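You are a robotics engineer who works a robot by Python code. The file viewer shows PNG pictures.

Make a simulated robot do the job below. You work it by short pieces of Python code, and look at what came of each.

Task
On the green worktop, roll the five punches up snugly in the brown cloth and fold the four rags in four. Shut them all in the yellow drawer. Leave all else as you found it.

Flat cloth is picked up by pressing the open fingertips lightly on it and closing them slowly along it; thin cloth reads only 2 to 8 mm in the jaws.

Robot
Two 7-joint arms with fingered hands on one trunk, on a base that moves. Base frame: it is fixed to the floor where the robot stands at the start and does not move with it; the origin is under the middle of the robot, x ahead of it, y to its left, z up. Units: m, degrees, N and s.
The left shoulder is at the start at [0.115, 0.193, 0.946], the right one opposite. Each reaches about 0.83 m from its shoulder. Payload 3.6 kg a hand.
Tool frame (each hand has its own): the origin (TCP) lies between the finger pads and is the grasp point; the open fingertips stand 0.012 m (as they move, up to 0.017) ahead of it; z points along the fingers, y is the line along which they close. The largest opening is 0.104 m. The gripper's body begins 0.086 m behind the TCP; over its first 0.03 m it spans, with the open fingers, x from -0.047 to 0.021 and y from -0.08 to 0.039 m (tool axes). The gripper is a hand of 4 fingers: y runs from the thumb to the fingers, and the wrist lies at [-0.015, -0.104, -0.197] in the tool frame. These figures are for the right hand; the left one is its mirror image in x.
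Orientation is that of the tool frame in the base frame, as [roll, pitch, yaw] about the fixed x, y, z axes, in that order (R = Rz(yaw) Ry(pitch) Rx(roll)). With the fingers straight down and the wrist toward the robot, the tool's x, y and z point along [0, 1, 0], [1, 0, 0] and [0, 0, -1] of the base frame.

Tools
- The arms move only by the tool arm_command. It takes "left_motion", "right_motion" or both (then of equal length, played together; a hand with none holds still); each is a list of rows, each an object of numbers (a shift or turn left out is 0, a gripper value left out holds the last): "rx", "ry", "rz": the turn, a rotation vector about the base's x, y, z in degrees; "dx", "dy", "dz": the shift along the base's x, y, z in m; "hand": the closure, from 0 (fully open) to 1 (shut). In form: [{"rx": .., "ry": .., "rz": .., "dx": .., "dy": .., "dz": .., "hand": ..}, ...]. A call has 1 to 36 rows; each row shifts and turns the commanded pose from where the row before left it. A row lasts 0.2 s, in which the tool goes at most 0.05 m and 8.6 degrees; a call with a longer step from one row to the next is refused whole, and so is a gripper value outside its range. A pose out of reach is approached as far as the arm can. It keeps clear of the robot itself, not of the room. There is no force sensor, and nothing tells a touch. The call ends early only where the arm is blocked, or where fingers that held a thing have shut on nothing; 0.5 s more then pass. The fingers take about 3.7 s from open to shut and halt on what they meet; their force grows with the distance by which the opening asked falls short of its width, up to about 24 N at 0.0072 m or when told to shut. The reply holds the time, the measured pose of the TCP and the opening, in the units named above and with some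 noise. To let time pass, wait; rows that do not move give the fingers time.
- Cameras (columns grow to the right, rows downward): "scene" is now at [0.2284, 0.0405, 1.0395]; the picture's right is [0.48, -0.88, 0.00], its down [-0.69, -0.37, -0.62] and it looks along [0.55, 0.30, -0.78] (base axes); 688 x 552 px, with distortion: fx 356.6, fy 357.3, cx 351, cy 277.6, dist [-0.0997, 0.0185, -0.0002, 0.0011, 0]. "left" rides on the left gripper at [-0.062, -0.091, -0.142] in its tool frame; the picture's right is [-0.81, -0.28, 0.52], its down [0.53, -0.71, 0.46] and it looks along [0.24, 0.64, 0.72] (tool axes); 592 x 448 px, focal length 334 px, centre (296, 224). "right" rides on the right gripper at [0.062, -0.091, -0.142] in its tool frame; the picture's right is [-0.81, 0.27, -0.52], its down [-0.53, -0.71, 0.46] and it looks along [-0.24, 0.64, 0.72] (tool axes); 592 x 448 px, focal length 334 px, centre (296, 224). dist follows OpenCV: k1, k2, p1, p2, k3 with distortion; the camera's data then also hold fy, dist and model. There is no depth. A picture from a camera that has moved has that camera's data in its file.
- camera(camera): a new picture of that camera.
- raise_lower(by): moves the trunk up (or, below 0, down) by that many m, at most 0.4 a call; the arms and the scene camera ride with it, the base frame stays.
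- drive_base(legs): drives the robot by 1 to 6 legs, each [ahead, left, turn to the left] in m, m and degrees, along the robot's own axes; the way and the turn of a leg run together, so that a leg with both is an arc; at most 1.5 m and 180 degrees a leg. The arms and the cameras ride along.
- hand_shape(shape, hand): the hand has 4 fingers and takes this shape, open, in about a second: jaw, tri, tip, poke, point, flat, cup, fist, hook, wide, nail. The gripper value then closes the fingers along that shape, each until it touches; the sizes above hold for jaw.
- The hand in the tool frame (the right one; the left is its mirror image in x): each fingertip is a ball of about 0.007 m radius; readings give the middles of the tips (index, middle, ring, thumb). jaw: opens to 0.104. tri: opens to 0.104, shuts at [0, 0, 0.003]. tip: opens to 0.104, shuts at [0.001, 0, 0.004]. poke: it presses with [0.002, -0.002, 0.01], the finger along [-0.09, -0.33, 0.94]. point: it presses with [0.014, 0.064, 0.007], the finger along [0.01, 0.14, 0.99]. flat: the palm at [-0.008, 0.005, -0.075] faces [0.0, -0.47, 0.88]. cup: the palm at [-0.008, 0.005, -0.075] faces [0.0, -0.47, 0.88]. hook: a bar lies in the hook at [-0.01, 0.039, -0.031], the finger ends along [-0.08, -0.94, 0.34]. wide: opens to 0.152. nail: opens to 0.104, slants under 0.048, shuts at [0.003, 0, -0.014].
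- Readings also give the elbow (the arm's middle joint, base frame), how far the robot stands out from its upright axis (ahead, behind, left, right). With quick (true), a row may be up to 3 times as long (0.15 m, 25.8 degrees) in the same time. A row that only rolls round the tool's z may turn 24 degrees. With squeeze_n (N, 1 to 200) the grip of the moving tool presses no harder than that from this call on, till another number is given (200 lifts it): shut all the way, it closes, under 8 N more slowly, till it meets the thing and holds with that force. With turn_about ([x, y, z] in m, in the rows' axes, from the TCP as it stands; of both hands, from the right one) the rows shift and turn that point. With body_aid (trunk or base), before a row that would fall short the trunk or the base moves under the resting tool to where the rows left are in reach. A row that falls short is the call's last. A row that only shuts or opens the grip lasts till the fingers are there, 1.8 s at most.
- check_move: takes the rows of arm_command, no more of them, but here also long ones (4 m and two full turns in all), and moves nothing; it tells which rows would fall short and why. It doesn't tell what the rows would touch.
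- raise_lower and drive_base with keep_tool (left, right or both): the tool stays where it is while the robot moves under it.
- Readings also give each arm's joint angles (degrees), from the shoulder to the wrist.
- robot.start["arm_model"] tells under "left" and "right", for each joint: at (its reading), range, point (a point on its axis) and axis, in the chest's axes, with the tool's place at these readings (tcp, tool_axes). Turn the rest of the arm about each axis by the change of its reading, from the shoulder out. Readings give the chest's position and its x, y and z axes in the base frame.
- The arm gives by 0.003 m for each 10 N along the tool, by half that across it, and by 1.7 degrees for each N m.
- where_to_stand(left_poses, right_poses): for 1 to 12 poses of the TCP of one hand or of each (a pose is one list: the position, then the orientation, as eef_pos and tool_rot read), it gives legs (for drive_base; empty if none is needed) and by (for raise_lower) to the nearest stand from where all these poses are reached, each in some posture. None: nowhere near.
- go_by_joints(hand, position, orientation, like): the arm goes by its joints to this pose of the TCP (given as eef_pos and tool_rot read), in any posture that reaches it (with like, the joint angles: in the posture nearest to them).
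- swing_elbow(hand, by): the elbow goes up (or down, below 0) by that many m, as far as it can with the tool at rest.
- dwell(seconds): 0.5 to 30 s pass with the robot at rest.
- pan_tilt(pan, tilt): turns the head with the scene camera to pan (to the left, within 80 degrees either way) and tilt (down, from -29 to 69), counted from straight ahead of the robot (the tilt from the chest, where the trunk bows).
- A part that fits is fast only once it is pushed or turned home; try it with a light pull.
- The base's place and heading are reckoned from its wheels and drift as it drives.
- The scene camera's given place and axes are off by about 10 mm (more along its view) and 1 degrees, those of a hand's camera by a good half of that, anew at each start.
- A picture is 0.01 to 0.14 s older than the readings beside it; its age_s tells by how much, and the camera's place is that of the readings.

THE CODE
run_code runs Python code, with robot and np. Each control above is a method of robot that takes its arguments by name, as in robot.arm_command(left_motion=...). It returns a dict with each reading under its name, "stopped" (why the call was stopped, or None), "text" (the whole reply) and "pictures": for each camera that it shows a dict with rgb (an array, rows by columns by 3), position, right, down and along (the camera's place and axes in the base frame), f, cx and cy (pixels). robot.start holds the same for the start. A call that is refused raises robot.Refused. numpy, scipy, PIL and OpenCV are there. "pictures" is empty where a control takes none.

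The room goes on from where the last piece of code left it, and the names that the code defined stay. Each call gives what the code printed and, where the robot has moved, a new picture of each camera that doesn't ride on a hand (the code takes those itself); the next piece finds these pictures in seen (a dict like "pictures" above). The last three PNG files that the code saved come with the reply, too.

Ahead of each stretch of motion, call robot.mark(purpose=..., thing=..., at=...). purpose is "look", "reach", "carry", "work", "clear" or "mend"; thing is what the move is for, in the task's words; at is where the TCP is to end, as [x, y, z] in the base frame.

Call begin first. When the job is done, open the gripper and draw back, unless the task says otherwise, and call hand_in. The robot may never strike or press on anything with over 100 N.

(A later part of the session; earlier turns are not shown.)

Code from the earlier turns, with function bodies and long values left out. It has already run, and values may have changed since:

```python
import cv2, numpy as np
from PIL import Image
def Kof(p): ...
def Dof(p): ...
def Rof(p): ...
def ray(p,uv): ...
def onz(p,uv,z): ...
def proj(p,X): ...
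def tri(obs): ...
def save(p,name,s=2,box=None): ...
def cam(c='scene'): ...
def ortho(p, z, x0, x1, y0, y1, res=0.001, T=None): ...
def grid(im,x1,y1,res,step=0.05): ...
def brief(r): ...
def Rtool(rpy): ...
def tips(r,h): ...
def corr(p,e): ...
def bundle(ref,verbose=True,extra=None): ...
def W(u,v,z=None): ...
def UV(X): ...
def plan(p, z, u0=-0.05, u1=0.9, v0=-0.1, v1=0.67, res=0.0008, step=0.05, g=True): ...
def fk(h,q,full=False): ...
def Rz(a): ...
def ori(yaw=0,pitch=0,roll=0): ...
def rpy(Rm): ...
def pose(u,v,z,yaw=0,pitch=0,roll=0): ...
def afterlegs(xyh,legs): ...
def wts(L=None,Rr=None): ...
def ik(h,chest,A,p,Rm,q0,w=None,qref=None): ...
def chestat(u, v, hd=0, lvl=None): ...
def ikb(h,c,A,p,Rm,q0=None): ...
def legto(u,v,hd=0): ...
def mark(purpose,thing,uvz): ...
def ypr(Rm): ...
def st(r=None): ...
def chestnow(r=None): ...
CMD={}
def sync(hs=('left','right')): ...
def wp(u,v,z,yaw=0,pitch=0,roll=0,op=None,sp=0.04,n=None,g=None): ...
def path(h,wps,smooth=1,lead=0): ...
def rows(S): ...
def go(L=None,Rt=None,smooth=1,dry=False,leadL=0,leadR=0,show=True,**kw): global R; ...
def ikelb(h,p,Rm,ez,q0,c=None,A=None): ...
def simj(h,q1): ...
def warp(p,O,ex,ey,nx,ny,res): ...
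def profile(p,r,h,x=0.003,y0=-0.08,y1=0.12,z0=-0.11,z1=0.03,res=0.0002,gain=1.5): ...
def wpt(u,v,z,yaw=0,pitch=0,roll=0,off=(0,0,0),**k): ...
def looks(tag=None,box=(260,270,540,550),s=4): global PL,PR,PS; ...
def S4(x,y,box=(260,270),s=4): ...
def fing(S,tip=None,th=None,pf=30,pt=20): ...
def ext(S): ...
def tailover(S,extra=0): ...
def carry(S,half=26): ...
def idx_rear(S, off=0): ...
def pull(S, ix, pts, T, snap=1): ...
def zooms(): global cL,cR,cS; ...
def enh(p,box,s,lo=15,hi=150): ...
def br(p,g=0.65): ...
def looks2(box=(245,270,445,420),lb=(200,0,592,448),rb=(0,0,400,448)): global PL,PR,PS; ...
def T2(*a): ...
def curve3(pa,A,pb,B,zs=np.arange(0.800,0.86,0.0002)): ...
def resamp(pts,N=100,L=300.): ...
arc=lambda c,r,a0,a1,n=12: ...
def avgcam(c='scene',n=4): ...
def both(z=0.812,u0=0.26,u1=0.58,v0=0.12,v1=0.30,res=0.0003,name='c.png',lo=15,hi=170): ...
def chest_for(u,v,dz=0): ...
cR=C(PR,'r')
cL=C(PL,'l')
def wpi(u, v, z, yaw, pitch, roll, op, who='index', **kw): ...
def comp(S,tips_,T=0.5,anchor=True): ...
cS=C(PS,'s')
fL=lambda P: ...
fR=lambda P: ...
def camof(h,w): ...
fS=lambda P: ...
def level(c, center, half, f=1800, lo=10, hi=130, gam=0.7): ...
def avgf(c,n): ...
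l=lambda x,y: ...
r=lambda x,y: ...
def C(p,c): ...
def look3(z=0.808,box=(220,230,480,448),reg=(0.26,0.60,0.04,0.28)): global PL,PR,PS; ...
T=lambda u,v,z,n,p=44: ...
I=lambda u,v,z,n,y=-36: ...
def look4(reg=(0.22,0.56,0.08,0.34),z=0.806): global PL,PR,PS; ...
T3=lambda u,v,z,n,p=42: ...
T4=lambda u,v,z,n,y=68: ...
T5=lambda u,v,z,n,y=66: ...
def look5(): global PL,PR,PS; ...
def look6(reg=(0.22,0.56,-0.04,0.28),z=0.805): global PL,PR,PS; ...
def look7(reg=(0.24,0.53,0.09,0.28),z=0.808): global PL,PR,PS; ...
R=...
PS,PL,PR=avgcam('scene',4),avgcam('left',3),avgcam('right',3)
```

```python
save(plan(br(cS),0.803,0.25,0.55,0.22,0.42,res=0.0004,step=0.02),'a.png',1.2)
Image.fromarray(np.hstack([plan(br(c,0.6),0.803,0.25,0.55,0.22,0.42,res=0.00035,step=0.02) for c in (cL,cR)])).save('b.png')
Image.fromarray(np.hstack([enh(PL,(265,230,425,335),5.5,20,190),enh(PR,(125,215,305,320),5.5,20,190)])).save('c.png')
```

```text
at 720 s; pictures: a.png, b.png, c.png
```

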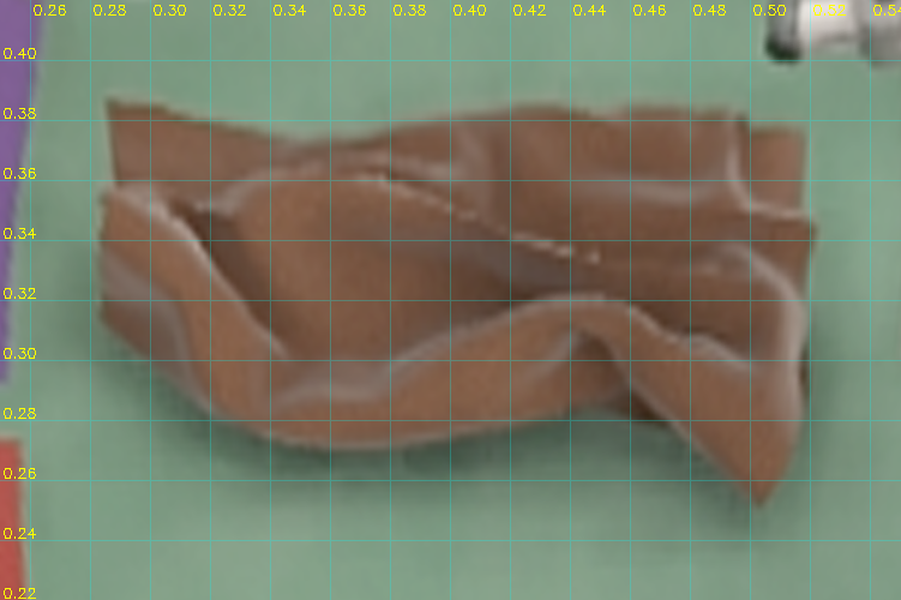

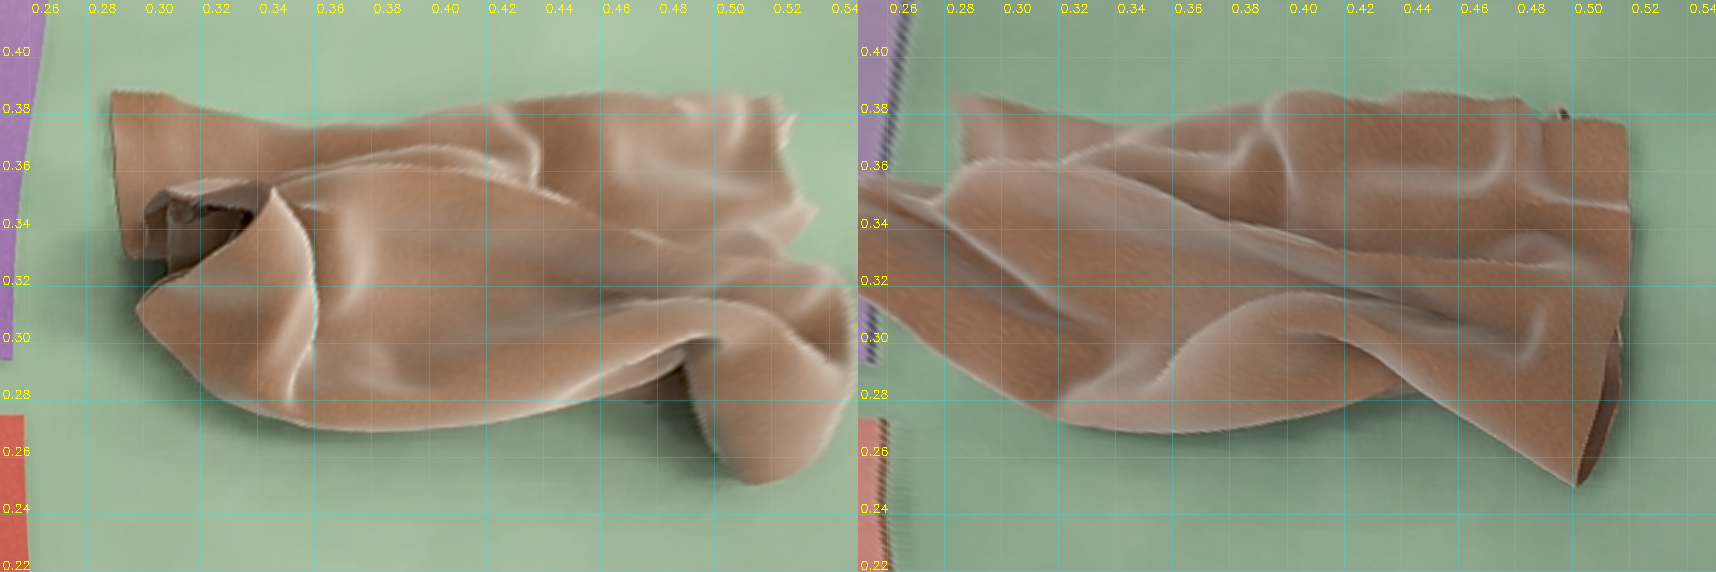

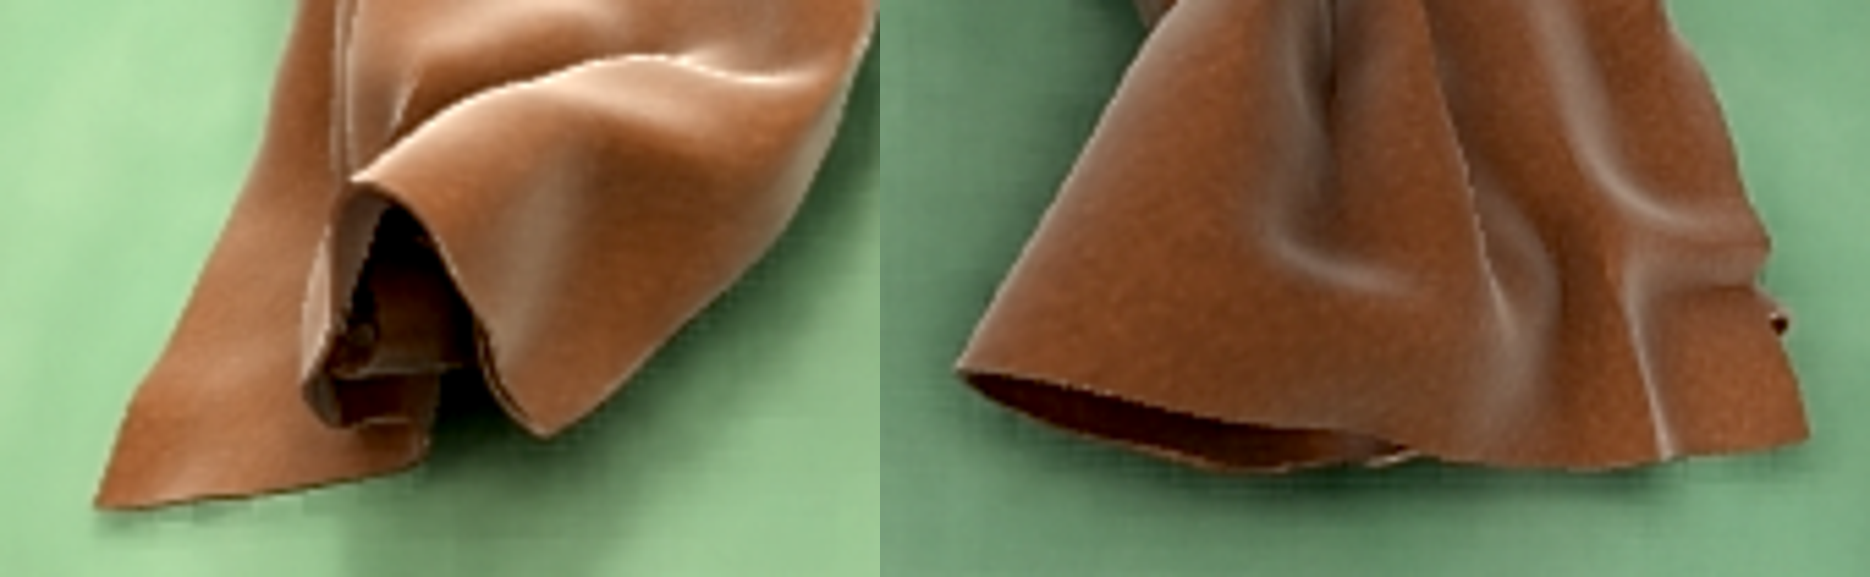

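```python
def wf(h,u,v,z,yaw,pitch,roll=0,**kw):
    # waypoint by the centre of the flat hand's middle fingertip
    t=np.array([0.0109 if h=='left' else -0.0109,0.1053,-0.0189])
    w=wp(u,v,z,yaw,pitch,roll,**kw);w['p']=w['p']-w['R']@t;return w
def ftips():
    for h in ('left','right'): print(h,np.round([UV(t) for t in tips(R,h)],4).tolist())
mark('reach','brown cloth',UV(wf('right',0.507,0.364,0.806,38,-5)['p']))
go(L=[wf('left',0.303,0.370,0.875,-48,0,n=3),wf('left',0.300,0.372,0.825,-44,-5,n=3),wf('left',0.300,0.372,0.8055,-44,-5,n=3),wf('left',0.300,0.372,0.8055,-44,-5,n=1)],
   Rt=[wf('right',0.503,0.362,0.875,42,0,n=3),wf('right',0.507,0.365,0.825,38,-5,n=3),wf('right',0.507,0.365,0.8055,38,-5,n=3),wf('right',0.507,0.365,0.8055,38,-5,n=1)],squeeze_n=200)
ftips()
for h in ('left','right'): print(h,np.array(R[h+'_fingertips']))
look6((0.25,0.55,0.22,0.48),0.806)
```

```text
left uvz [0.2343 0.2871 0.7959] ypr [-44.3  -4.5  -0.1] open 0.0 flat q [ 68.  34. -59.  67.  70. -49. -24.] elb [ 0.06 -0.03  1.07]
right uvz [0.5636 0.2758 0.7973] ypr [38.3 -4.3  0.2] open 0.096 flat q [ 84.  39. -92.  74.  73. -34.   1.] elb [ 0.77 -0.01  1.12]
t 722.4 base [ 0.4035 -0.287 ] 0.3 chest [ 0.4063 -0.2573  1.2488]
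 err left [ 0.5 -0.7  0.1] tips z [0.8062 0.8007 0.8055 0.831 ]
 err right [-0.4  1.4  1.5] tips z [0.8097 0.8027 0.8067 0.8327]
left [[0.311, 0.3483, 0.8132], [0.3028, 0.3717, 0.8077], [0.2796, 0.3803, 0.8125], [0.3041, 0.3017, 0.838]]
right [[0.4929, 0.3473, 0.8167], [0.5061, 0.3668, 0.8097], [0.5272, 0.3734, 0.8137], [0.4942, 0.2977, 0.8397]]
left [[-0.0121  0.0957 -0.0249]
 [ 0.0101  0.1072 -0.0203]
 [ 0.0327  0.0968 -0.0242]
 [-0.0397  0.0557 -0.0467]]
right [[ 0.0111  0.0982 -0.0269]
 [-0.0113  0.1059 -0.0204]
 [-0.032   0.0977 -0.0237]
 [ 0.0407  0.0569 -0.0469]]
at 724 s; pictures: scene, a.png, b.png, c.png
```

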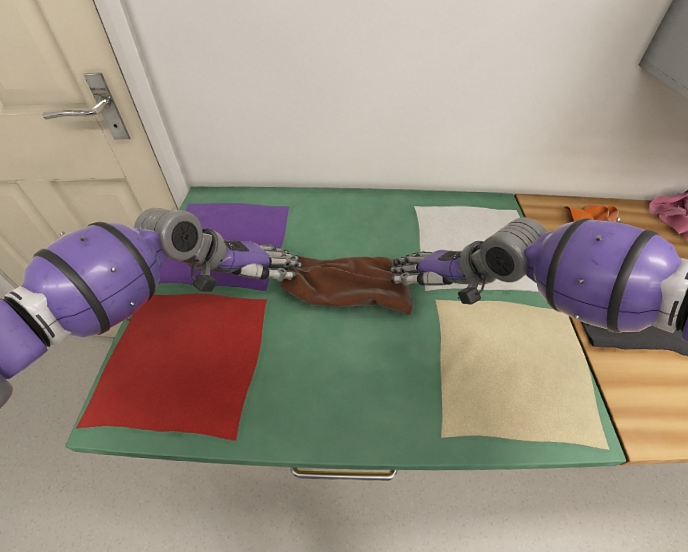

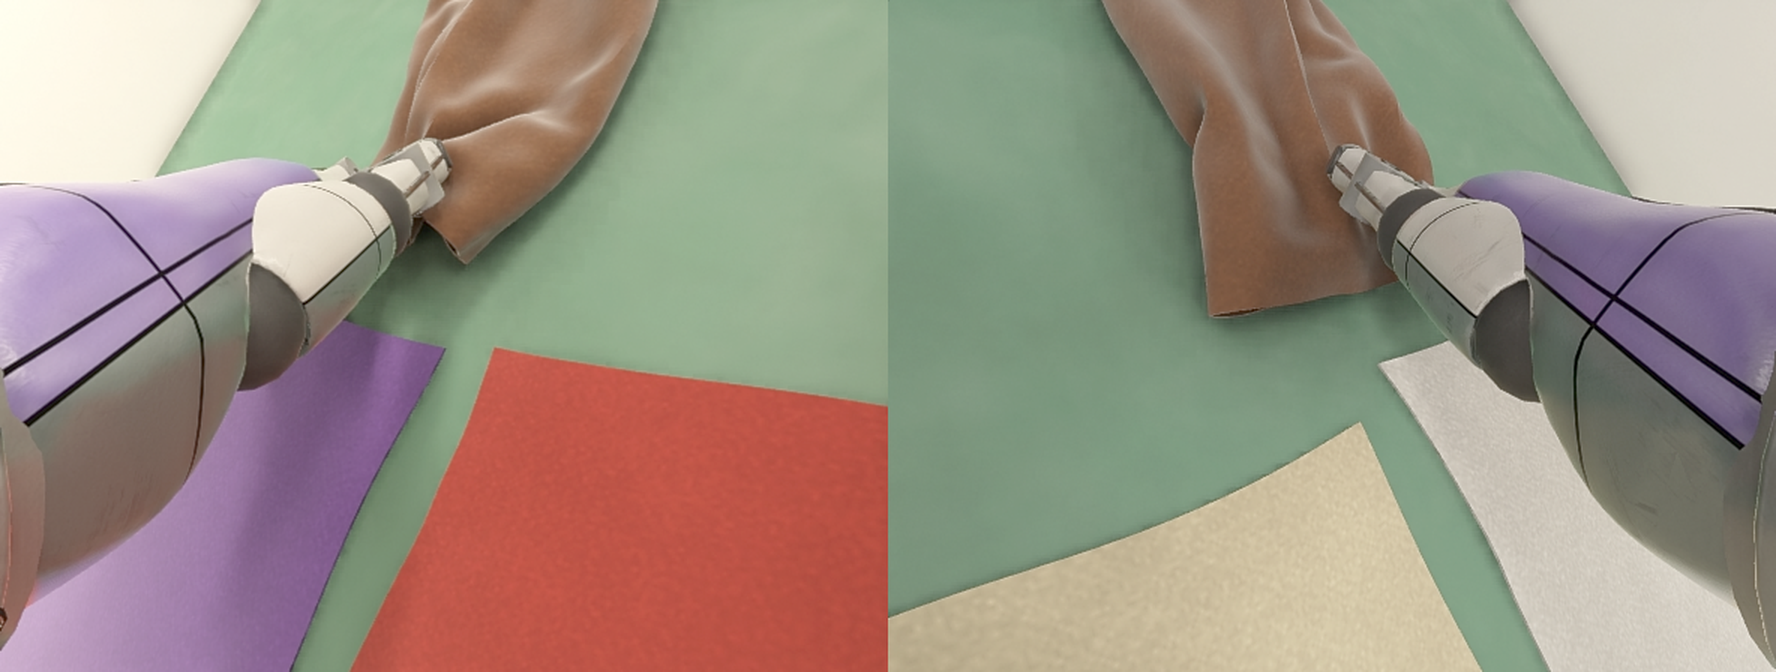

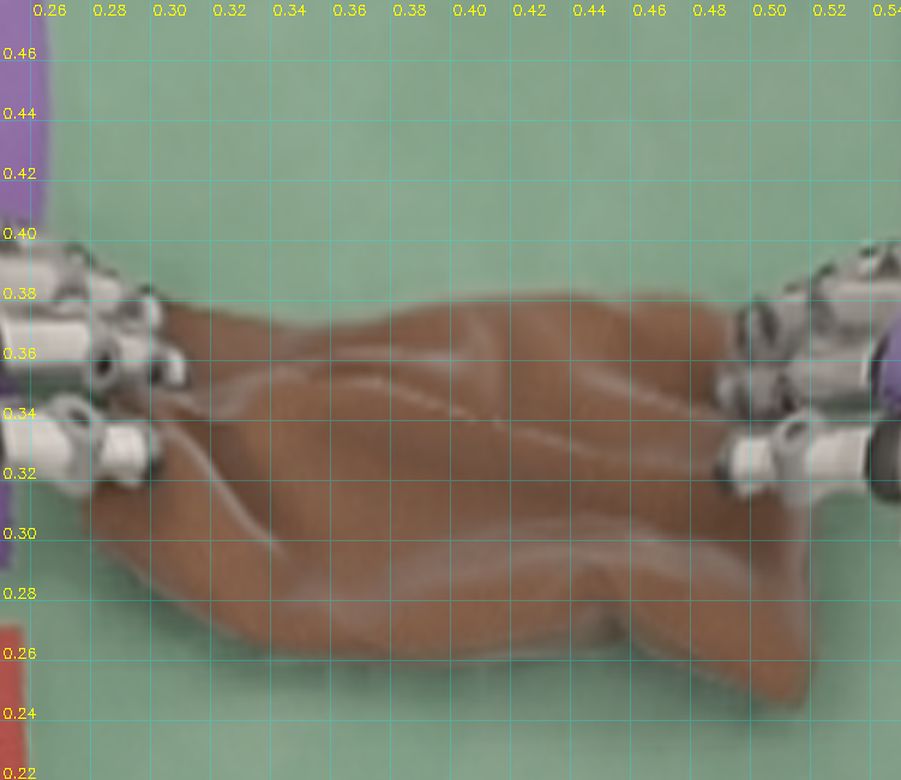

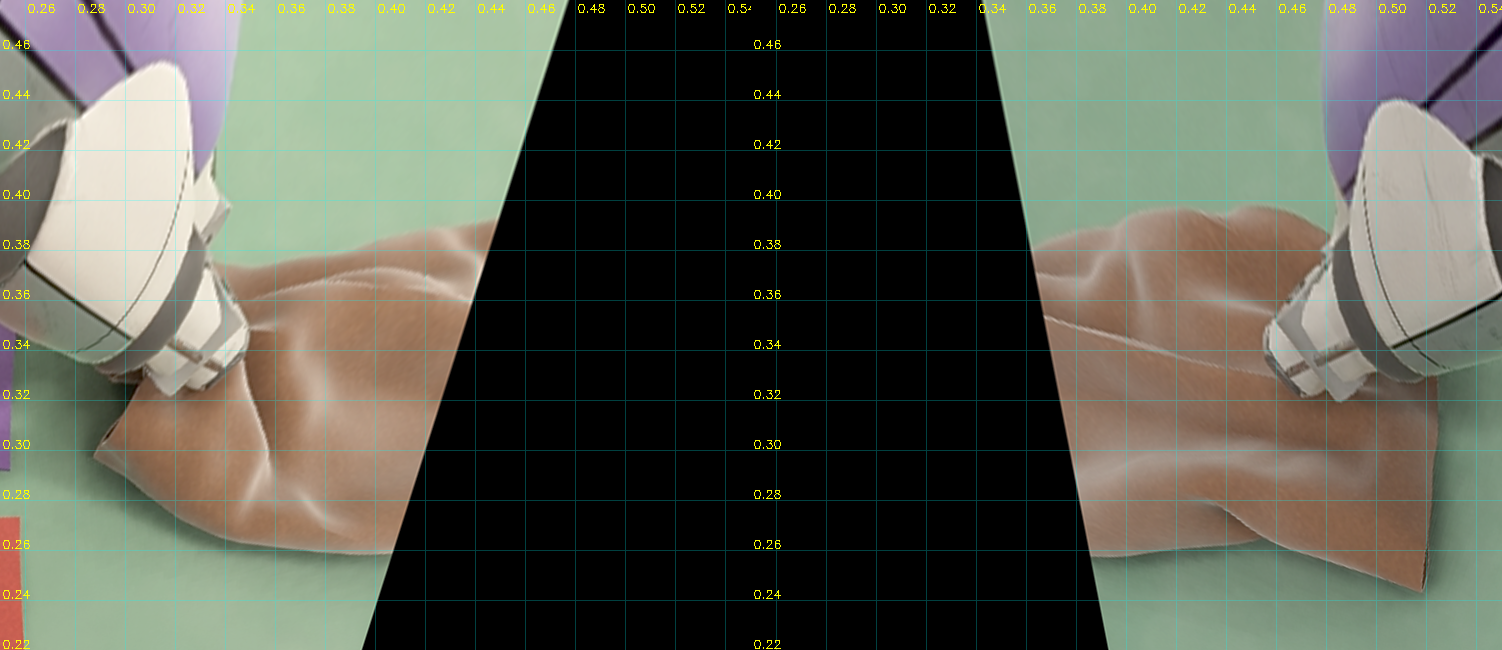

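```python
mark('work','brown cloth',UV(wf('right',0.507,0.452,0.806,38,-5)['p']))
go(L=[wf('left',0.300,0.374,0.8040,-44,-5,2,n=2),wf('left',0.300,0.450,0.8040,-44,-4,2,n=8)],
   Rt=[wf('right',0.508,0.366,0.8048,46,-8,-7,n=2),wf('right',0.508,0.432,0.8048,44,-6,-5,n=8)])
ftips()
look6((0.25,0.55,0.24,0.50),0.806)
```

```text
rows 10 left hand would fall short: row 10 (row 10: the arm is stretched; short by 0.006 m and 0.0 degrees; the last pose is in reach with the trunk moved by -0.1 m; with body_aid the robot looks for a place from which the rows are in reach)
left fingertips at the last pose, as now bent (base frame): [[0.561, 0.493, 0.812], [0.545, 0.512, 0.804], [0.522, 0.515, 0.809], [0.568, 0.447, 0.837]]
right fingertips at the last pose, as now bent (base frame): [[0.746, 0.532, 0.812], [0.748, 0.556, 0.806], [0.765, 0.571, 0.809], [0.763, 0.49, 0.843]]
Traceback (most recent call last):
  File "code259", line 2, in <module>
    go(L=[wf('left',0.300,0.374,0.8040,-44,-5,2,n=2),wf('left',0.300,0.450,0.8040,-44,-4,2,n=8)],
    ~~^^^^^^^^^^^^^^^^^^^^^^^^^^^^^^^^^^^^^^^^^^^^^^^^^^^^^^^^^^^^^^^^^^^^^^^^^^^^^^^^^^^^^^^^^^^
  File "code14", line 45, in go
    if not ok: raise RuntimeError('check failed')
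               ^^^^^^^^^^^^^^^^^^^^^^^^^^^^^^^^^^
RuntimeError: check failed
at 724 s; pictures: scene
```

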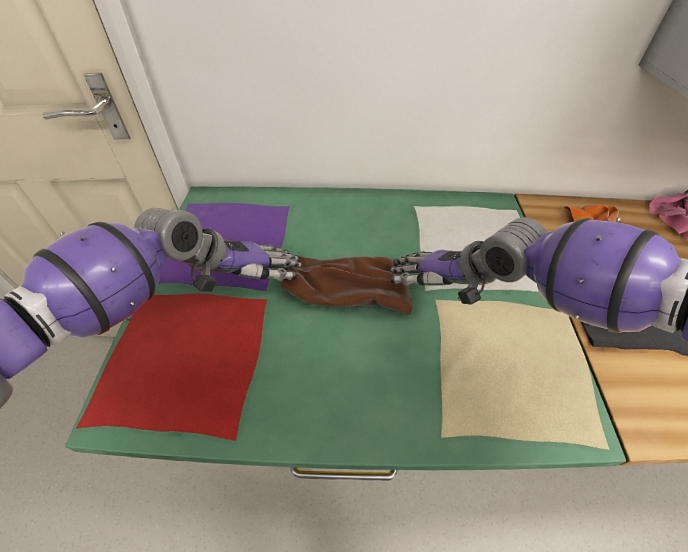

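```python
go(L=[wf('left',0.300,0.374,0.8040,-43,-5,2,n=2),wf('left',0.300,0.450,0.8040,-22,0,2,n=8)],
   Rt=[wf('right',0.508,0.366,0.8048,46,-8,-7,n=2),wf('right',0.508,0.385,0.8048,42,-7,-6,n=2),wf('right',0.508,0.432,0.8048,26,-2,-3,n=6)])
ftips()
look6((0.25,0.55,0.24,0.50),0.806)
```

```text
left uvz [0.2715 0.348  0.7871] ypr [-22.2   0.8   1.7] open 0.0 flat q [ 69.  23. -58.  55.  52. -41.   3.] elb [ 0.12 -0.01  1.06]
right uvz [0.5438 0.3322 0.7912] ypr [26.2 -1.7 -2.9] open 0.0 flat q [ 85.  29. -94.  58.  76. -30.   9.] elb [0.72 0.02 1.12]
t 726.5 base [ 0.4035 -0.287 ] 0.3 chest [ 0.4064 -0.2577  1.2492]
 err left [ 0.2 -0.1  1.6] tips z [0.8067 0.8004 0.8047 0.8287]
 err right [0.1 0.6 1. ] tips z [0.8025 0.8009 0.8033 0.8314]
left [[0.318, 0.432, 0.8137], [0.3007, 0.4506, 0.8074], [0.2769, 0.4499, 0.8117], [0.3277, 0.3845, 0.8357]]
right [[0.4924, 0.4127, 0.8095], [0.5079, 0.4332, 0.8079], [0.5302, 0.4351, 0.8103], [0.4837, 0.3677, 0.8384]]
at 726 s; pictures: scene, a.png, b.png, c.png
```

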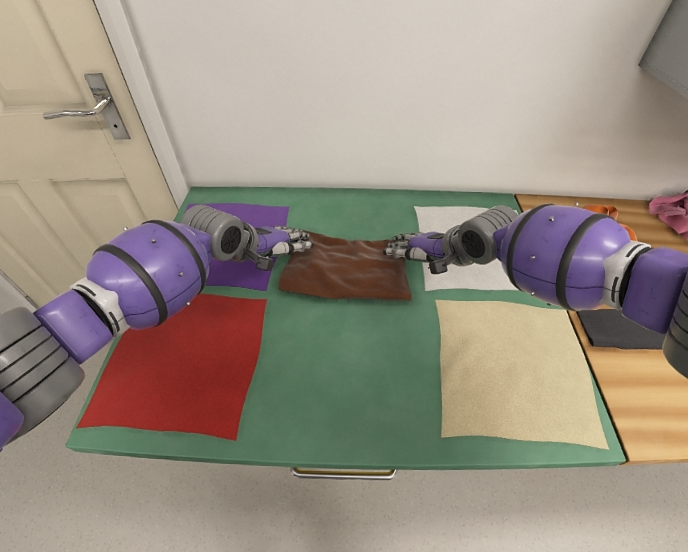

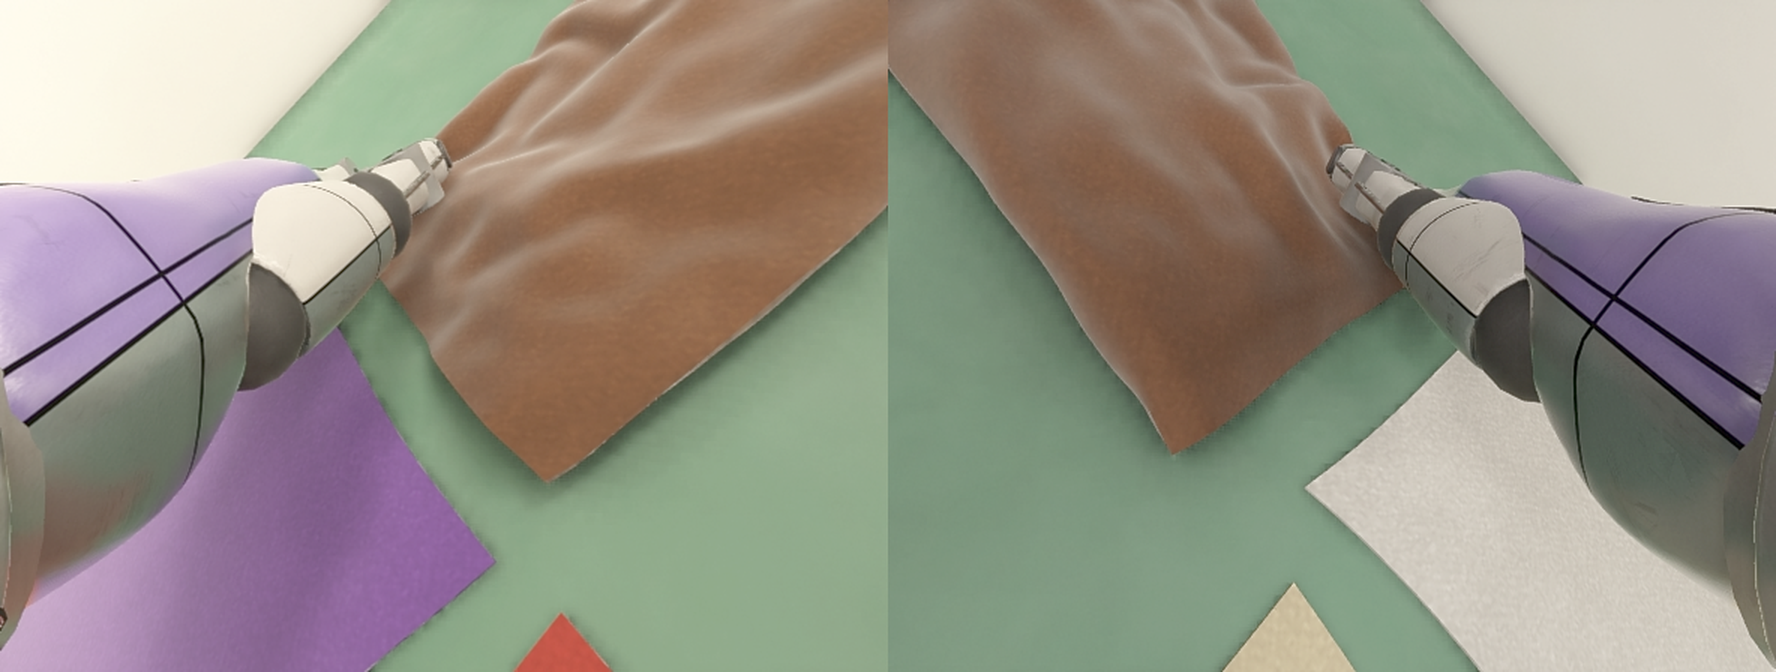

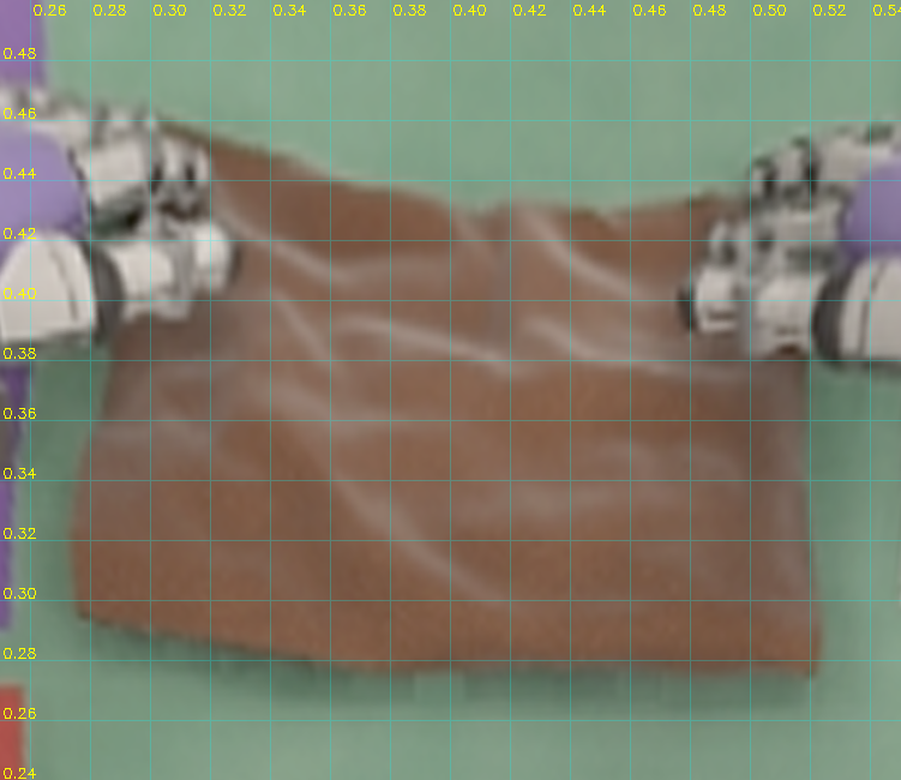

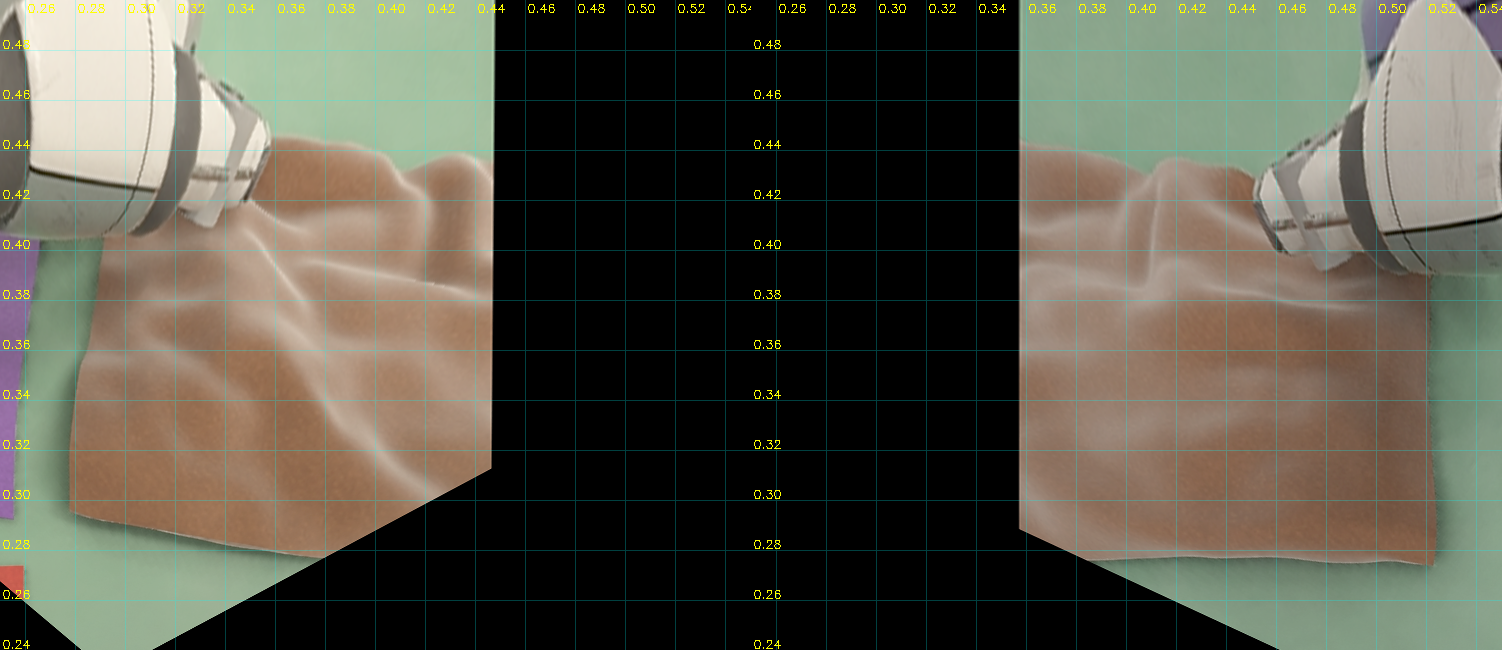

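```python
go(L=[wf('left',0.300,0.457,0.8040,-20,1,2,n=2),wf('left',0.300,0.457,0.8040,-20,1,2,n=1),wf('left',0.298,0.452,0.830,-22,2,2,n=2),wf('left',0.285,0.40,0.880,-52,12,0,n=4),wf('left',0.275,0.365,0.885,-72,18,0,n=3)],
   Rt=[wf('right',0.508,0.447,0.8048,21,0,-2,n=2),wf('right',0.508,0.447,0.8048,21,0,-2,n=1),wf('right',0.508,0.446,0.830,20,2,-2,n=2),wf('right',0.46,0.435,0.868,6,16,0,n=4),wf('right',0.435,0.425,0.862,0,24,0,n=3)],smooth=0)
ftips()
PS,PL,PR=avgcam('scene',4),avgcam('left',4),avgcam('right',3);zooms()
save(np.hstack([br(PL)['rgb'],br(PR)['rgb']]),'a.png',1.5)
save(plan(br(cS),0.812,0.25,0.55,0.24,0.50,res=0.0004,step=0.02),'b.png',1.2)
save(level(cL,W(0.43,0.35,0.86),(700,330),f=1700,lo=10,hi=230),'c.png',1.2)
```

```text
rows 12 left hand would fall short: row 12 (row 12: the arm is stretched; short by 0.004 m and 3.0 degrees; the last pose is in reach with the trunk moved by -0.1 m; with body_aid the robot looks for a place from which the rows are in reach)
left fingertips at the last pose, as now bent (base frame): [[0.55, 0.397, 0.887], [0.546, 0.423, 0.885], [0.525, 0.435, 0.887], [0.529, 0.349, 0.896]]
right fingertips at the last pose, as now bent (base frame): [[0.663, 0.51, 0.859], [0.68, 0.528, 0.864], [0.703, 0.525, 0.864], [0.647, 0.459, 0.868]]
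Traceback (most recent call last):
  File "code261", line 1, in <module>
    go(L=[wf('left',0.300,0.457,0.8040,-20,1,2,n=2),wf('left',0.300,0.457,0.8040,-20,1,2,n=1),wf('left',0.298,0.452,0.830,-22,2,2,n=2),wf('left',0.285,0.40,0.880,-52,12,0,n=4),wf('left',0.275,0.365,0.885,-72,18,0,n=3)],
    ~~^^^^^^^^^^^^^^^^^^^^^^^^^^^^^^^^^^^^^^^^^^^^^^^^^^^^^^^^^^^^^^^^^^^^^^^^^^^^^^^^^^^^^^^^^^^^^^^^^^^^^^^^^^^^^^^^^^^^^^^^^^^^^^^^^^^^^^^^^^^^^^^^^^^^^^^^^^^^^^^^^^^^^^^^^^^^^^^^^^^^^^^^^^^^^^^^^^^^^^^^^^^^^^^^^^^^^
  File "code14", line 45, in go
    if not ok: raise RuntimeError('check failed')
               ^^^^^^^^^^^^^^^^^^^^^^^^^^^^^^^^^^
RuntimeError: check failed
at 726 s; pictures: scene
```

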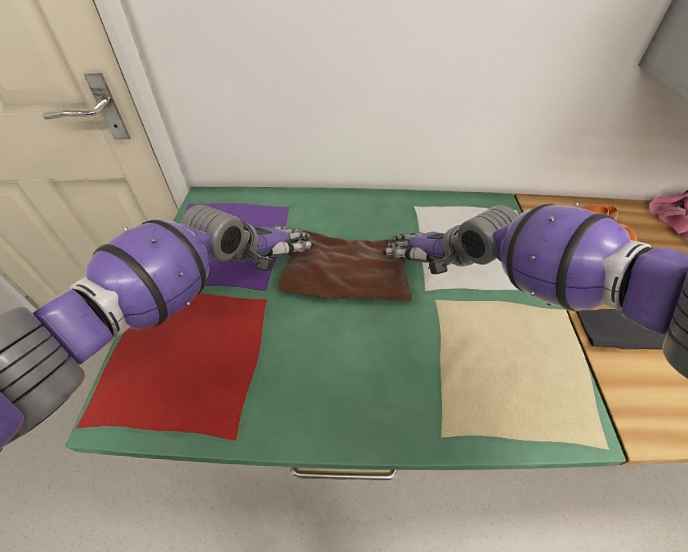

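```python
go(L=[wf('left',0.300,0.457,0.8040,-20,1,2,n=2),wf('left',0.300,0.457,0.8040,-20,1,2,n=1),wf('left',0.298,0.452,0.830,-22,2,2,n=2),wf('left',0.29,0.40,0.875,-48,10,0,n=4),wf('left',0.285,0.355,0.880,-62,15,0,n=3)],
   Rt=[wf('right',0.508,0.447,0.8048,21,0,-2,n=2),wf('right',0.508,0.447,0.8048,21,0,-2,n=1),wf('right',0.508,0.446,0.830,20,2,-2,n=2),wf('right',0.46,0.435,0.868,6,16,0,n=4),wf('right',0.435,0.425,0.860,0,24,0,n=3)],smooth=0)
ftips()
PS,PL,PR=avgcam('scene',4),avgcam('left',4),avgcam('right',3);zooms()
save(np.hstack([br(PL)['rgb'],br(PR)['rgb']]),'a.png',1.5)
save(plan(br(cS),0.812,0.25,0.55,0.24,0.50,res=0.0004,step=0.02),'b.png',1.2)
save(level(cL,W(0.43,0.35,0.86),(700,330),f=1700,lo=10,hi=230),'c.png',1.2)
```

```text
left uvz [0.2055 0.2996 0.8348] ypr [-62.   15.2  -0.1] open 0.0 flat q [ 64.  36. -44.  55. 104. -56. -75.] elb [ 0.05 -0.04  1.06]
right uvz [0.4237 0.337  0.8007] ypr [ 0.1 24.1 -0. ] open 0.0 flat q [ 69.  15. -82.  70. -14. -53.  90.] elb [ 0.65 -0.    1.04]
t 729.5 base [ 0.4035 -0.287 ] 0.3 chest [ 0.4065 -0.2569  1.2489]
 err left [ 0.8 -0.3  0.3] tips z [0.8769 0.875  0.8766 0.8874]
 err right [-0.4  0.6  0.8] tips z [0.8506 0.8546 0.8552 0.8597]
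left [[0.287, 0.3291, 0.8839], [0.2873, 0.3543, 0.882], [0.267, 0.3693, 0.8836], [0.2608, 0.2839, 0.8944]]
right [[0.4121, 0.4132, 0.8576], [0.4336, 0.4263, 0.8616], [0.4556, 0.4166, 0.8622], [0.383, 0.3698, 0.8667]]
at 730 s; pictures: scene, a.png, b.png, c.png
```

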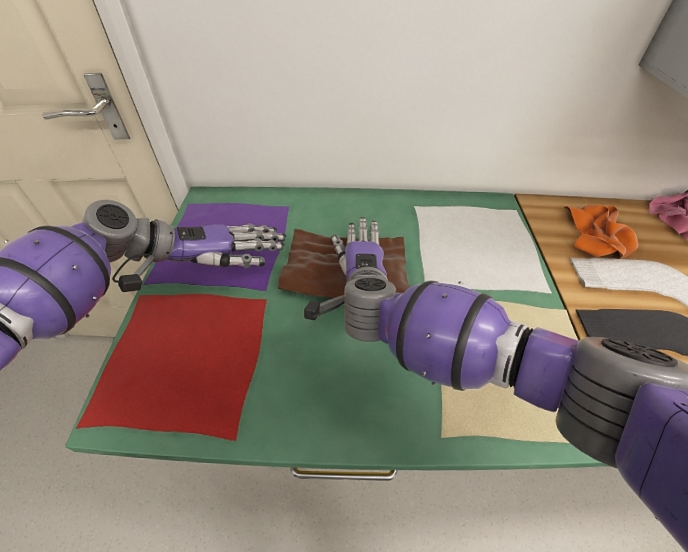

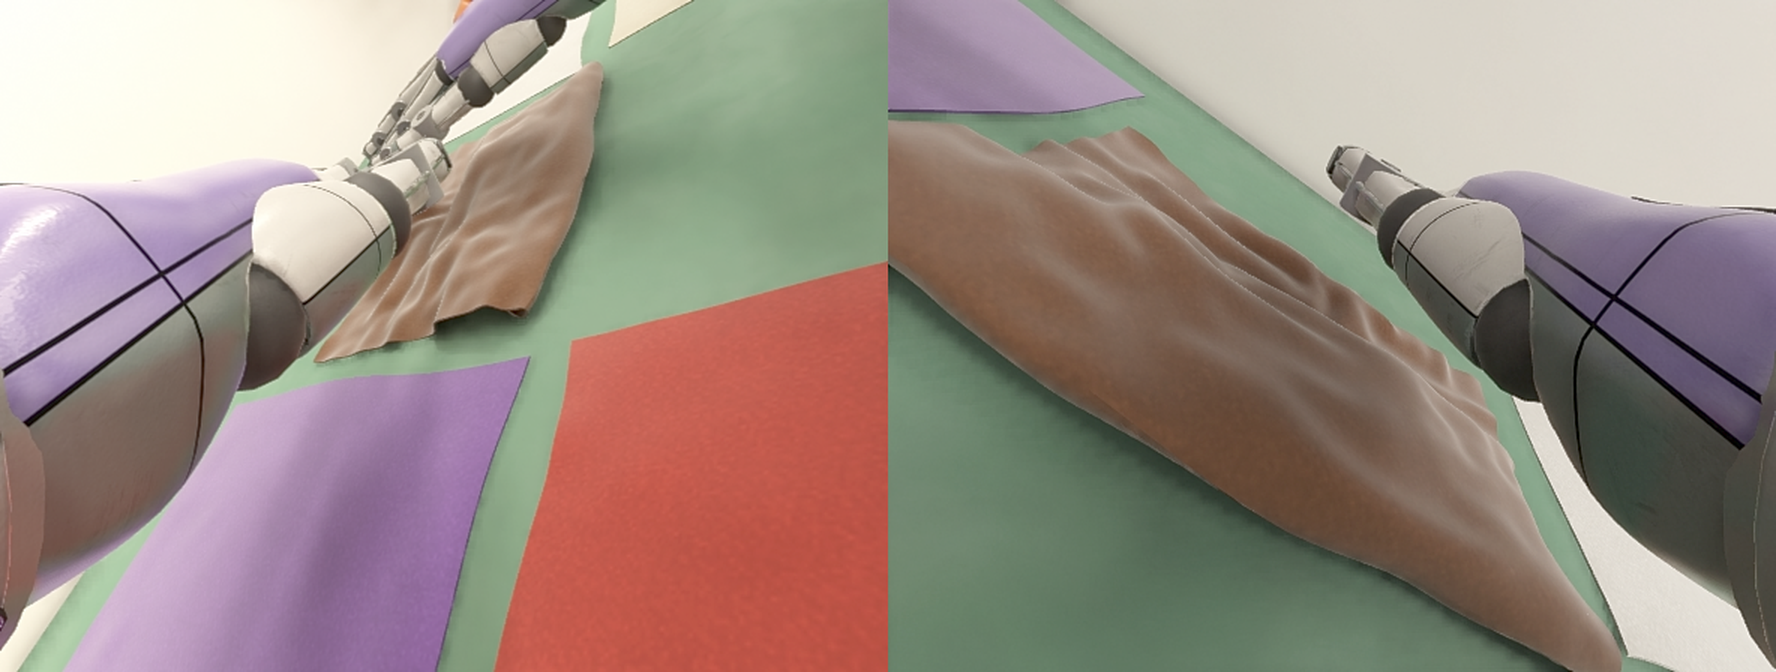

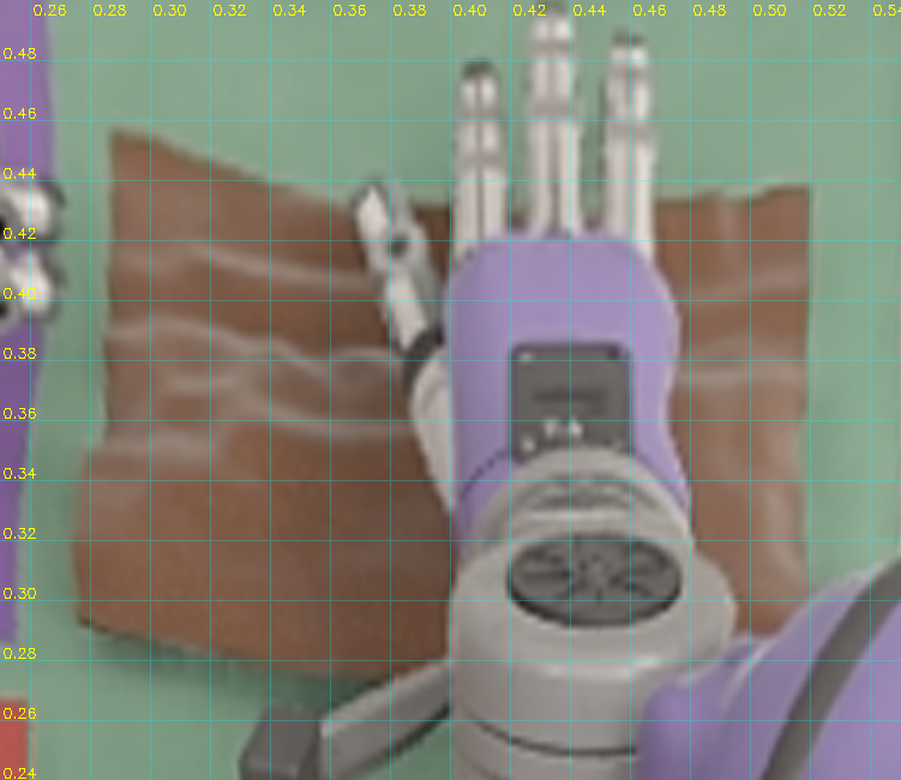

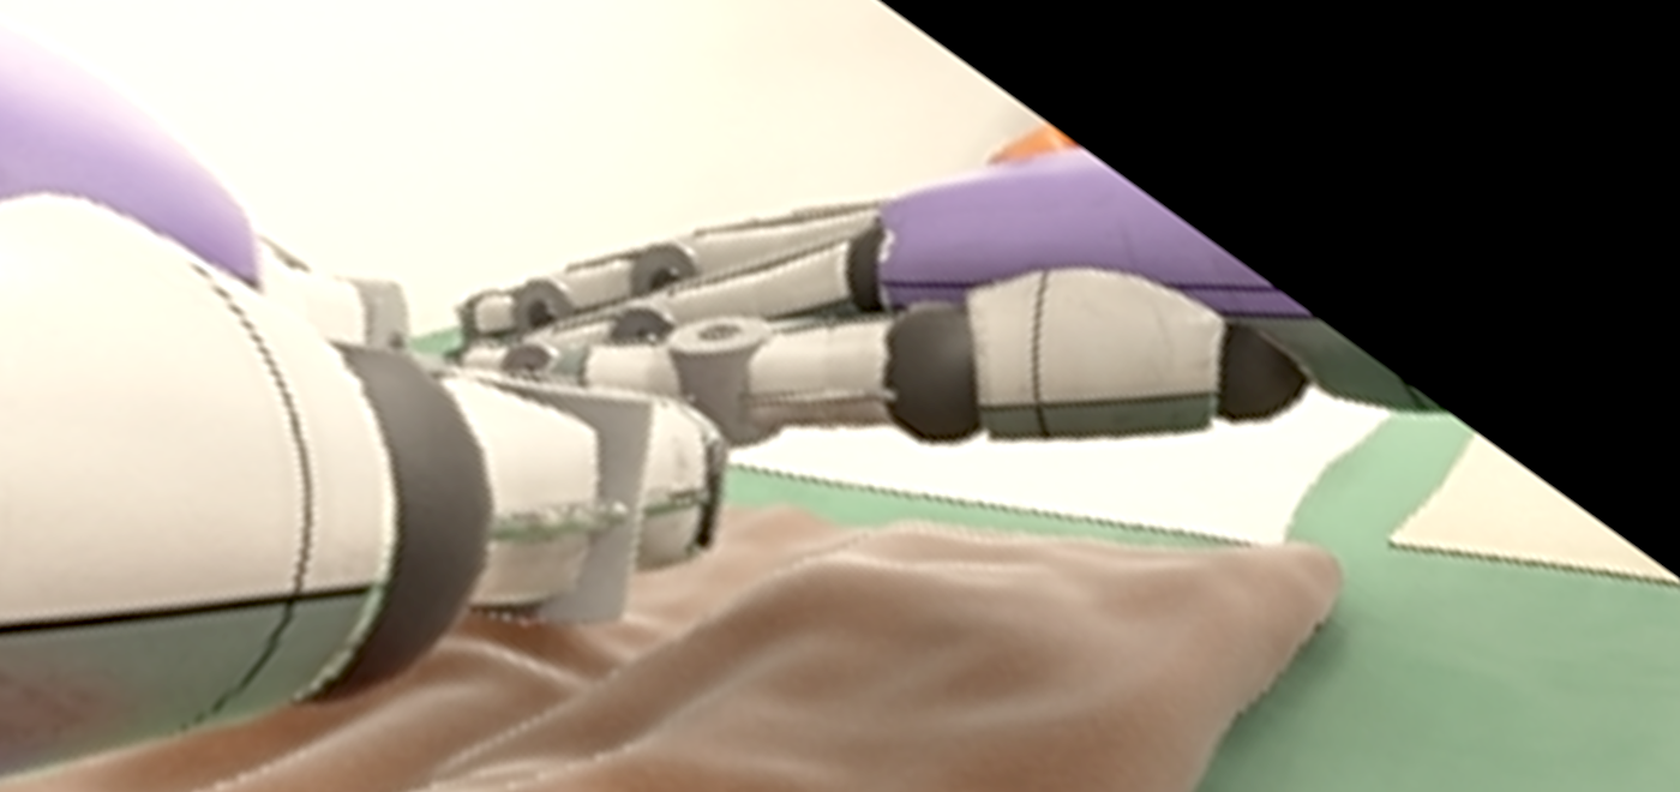

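```python
print(np.array(R['right_fingertips']))
def side(c,u,v0,v1,z0,z1,res=0.0002,step=0.01):
    vs=np.arange(v1,v0,-res);zs=np.arange(z1,z0,-res)
    V,Z=np.meshgrid(vs,zs)
    o=W(u,0,0);ev=W(u,1,0)-o
    X=o+V[...,None]*ev+Z[...,None]*np.array([0,0,1.])
    q=proj(c,X.reshape(-1,3)).reshape(*V.shape,2).astype(np.float32)
    im=cv2.remap(c['rgb'],q[...,0],q[...,1],cv2.INTER_CUBIC).copy();ov=im.copy();h,w=im.shape[:2]
    for v in np.arange(np.ceil(v0/step)*step,v1,step):
        x=int(round((v1-v)/res));cv2.line(ov,(x,0),(x,h),(0,160,255),1)
    for z in np.arange(np.ceil(z0/step)*step,z1,step):
        y=int(round((z1-z)/res));cv2.line(ov,(0,y),(w,y),(0,160,255),1)
    im=cv2.addWeighted(ov,.35,im,.65,0)
    for v in np.arange(np.ceil(v0/step)*step,v1,step): cv2.putText(im,'%.2f'%v,(int((v1-v)/res)+2,12),0,0.4,(255,0,0),1)
    for z in np.arange(np.ceil(z0/step)*step,z1,step): cv2.putText(im,'%.2f'%z,(2,int((z1-z)/res)-2),0,0.4,(255,0,0),1)
    return im
print(UV(cL['position']))
Image.fromarray(np.vstack([side(cL,u,0.22,0.45,0.84,0.905,0.00016) for u in (0.390,0.407,0.428)])).save('a.png')
```

```text
[[ 0.0115  0.0928 -0.0208]
 [-0.01    0.1063 -0.0192]
 [-0.032   0.0977 -0.0237]
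 [ 0.0407  0.0569 -0.0469]]
[0.119  0.1909 0.9451]
at 730 s; pictures: a.png
```

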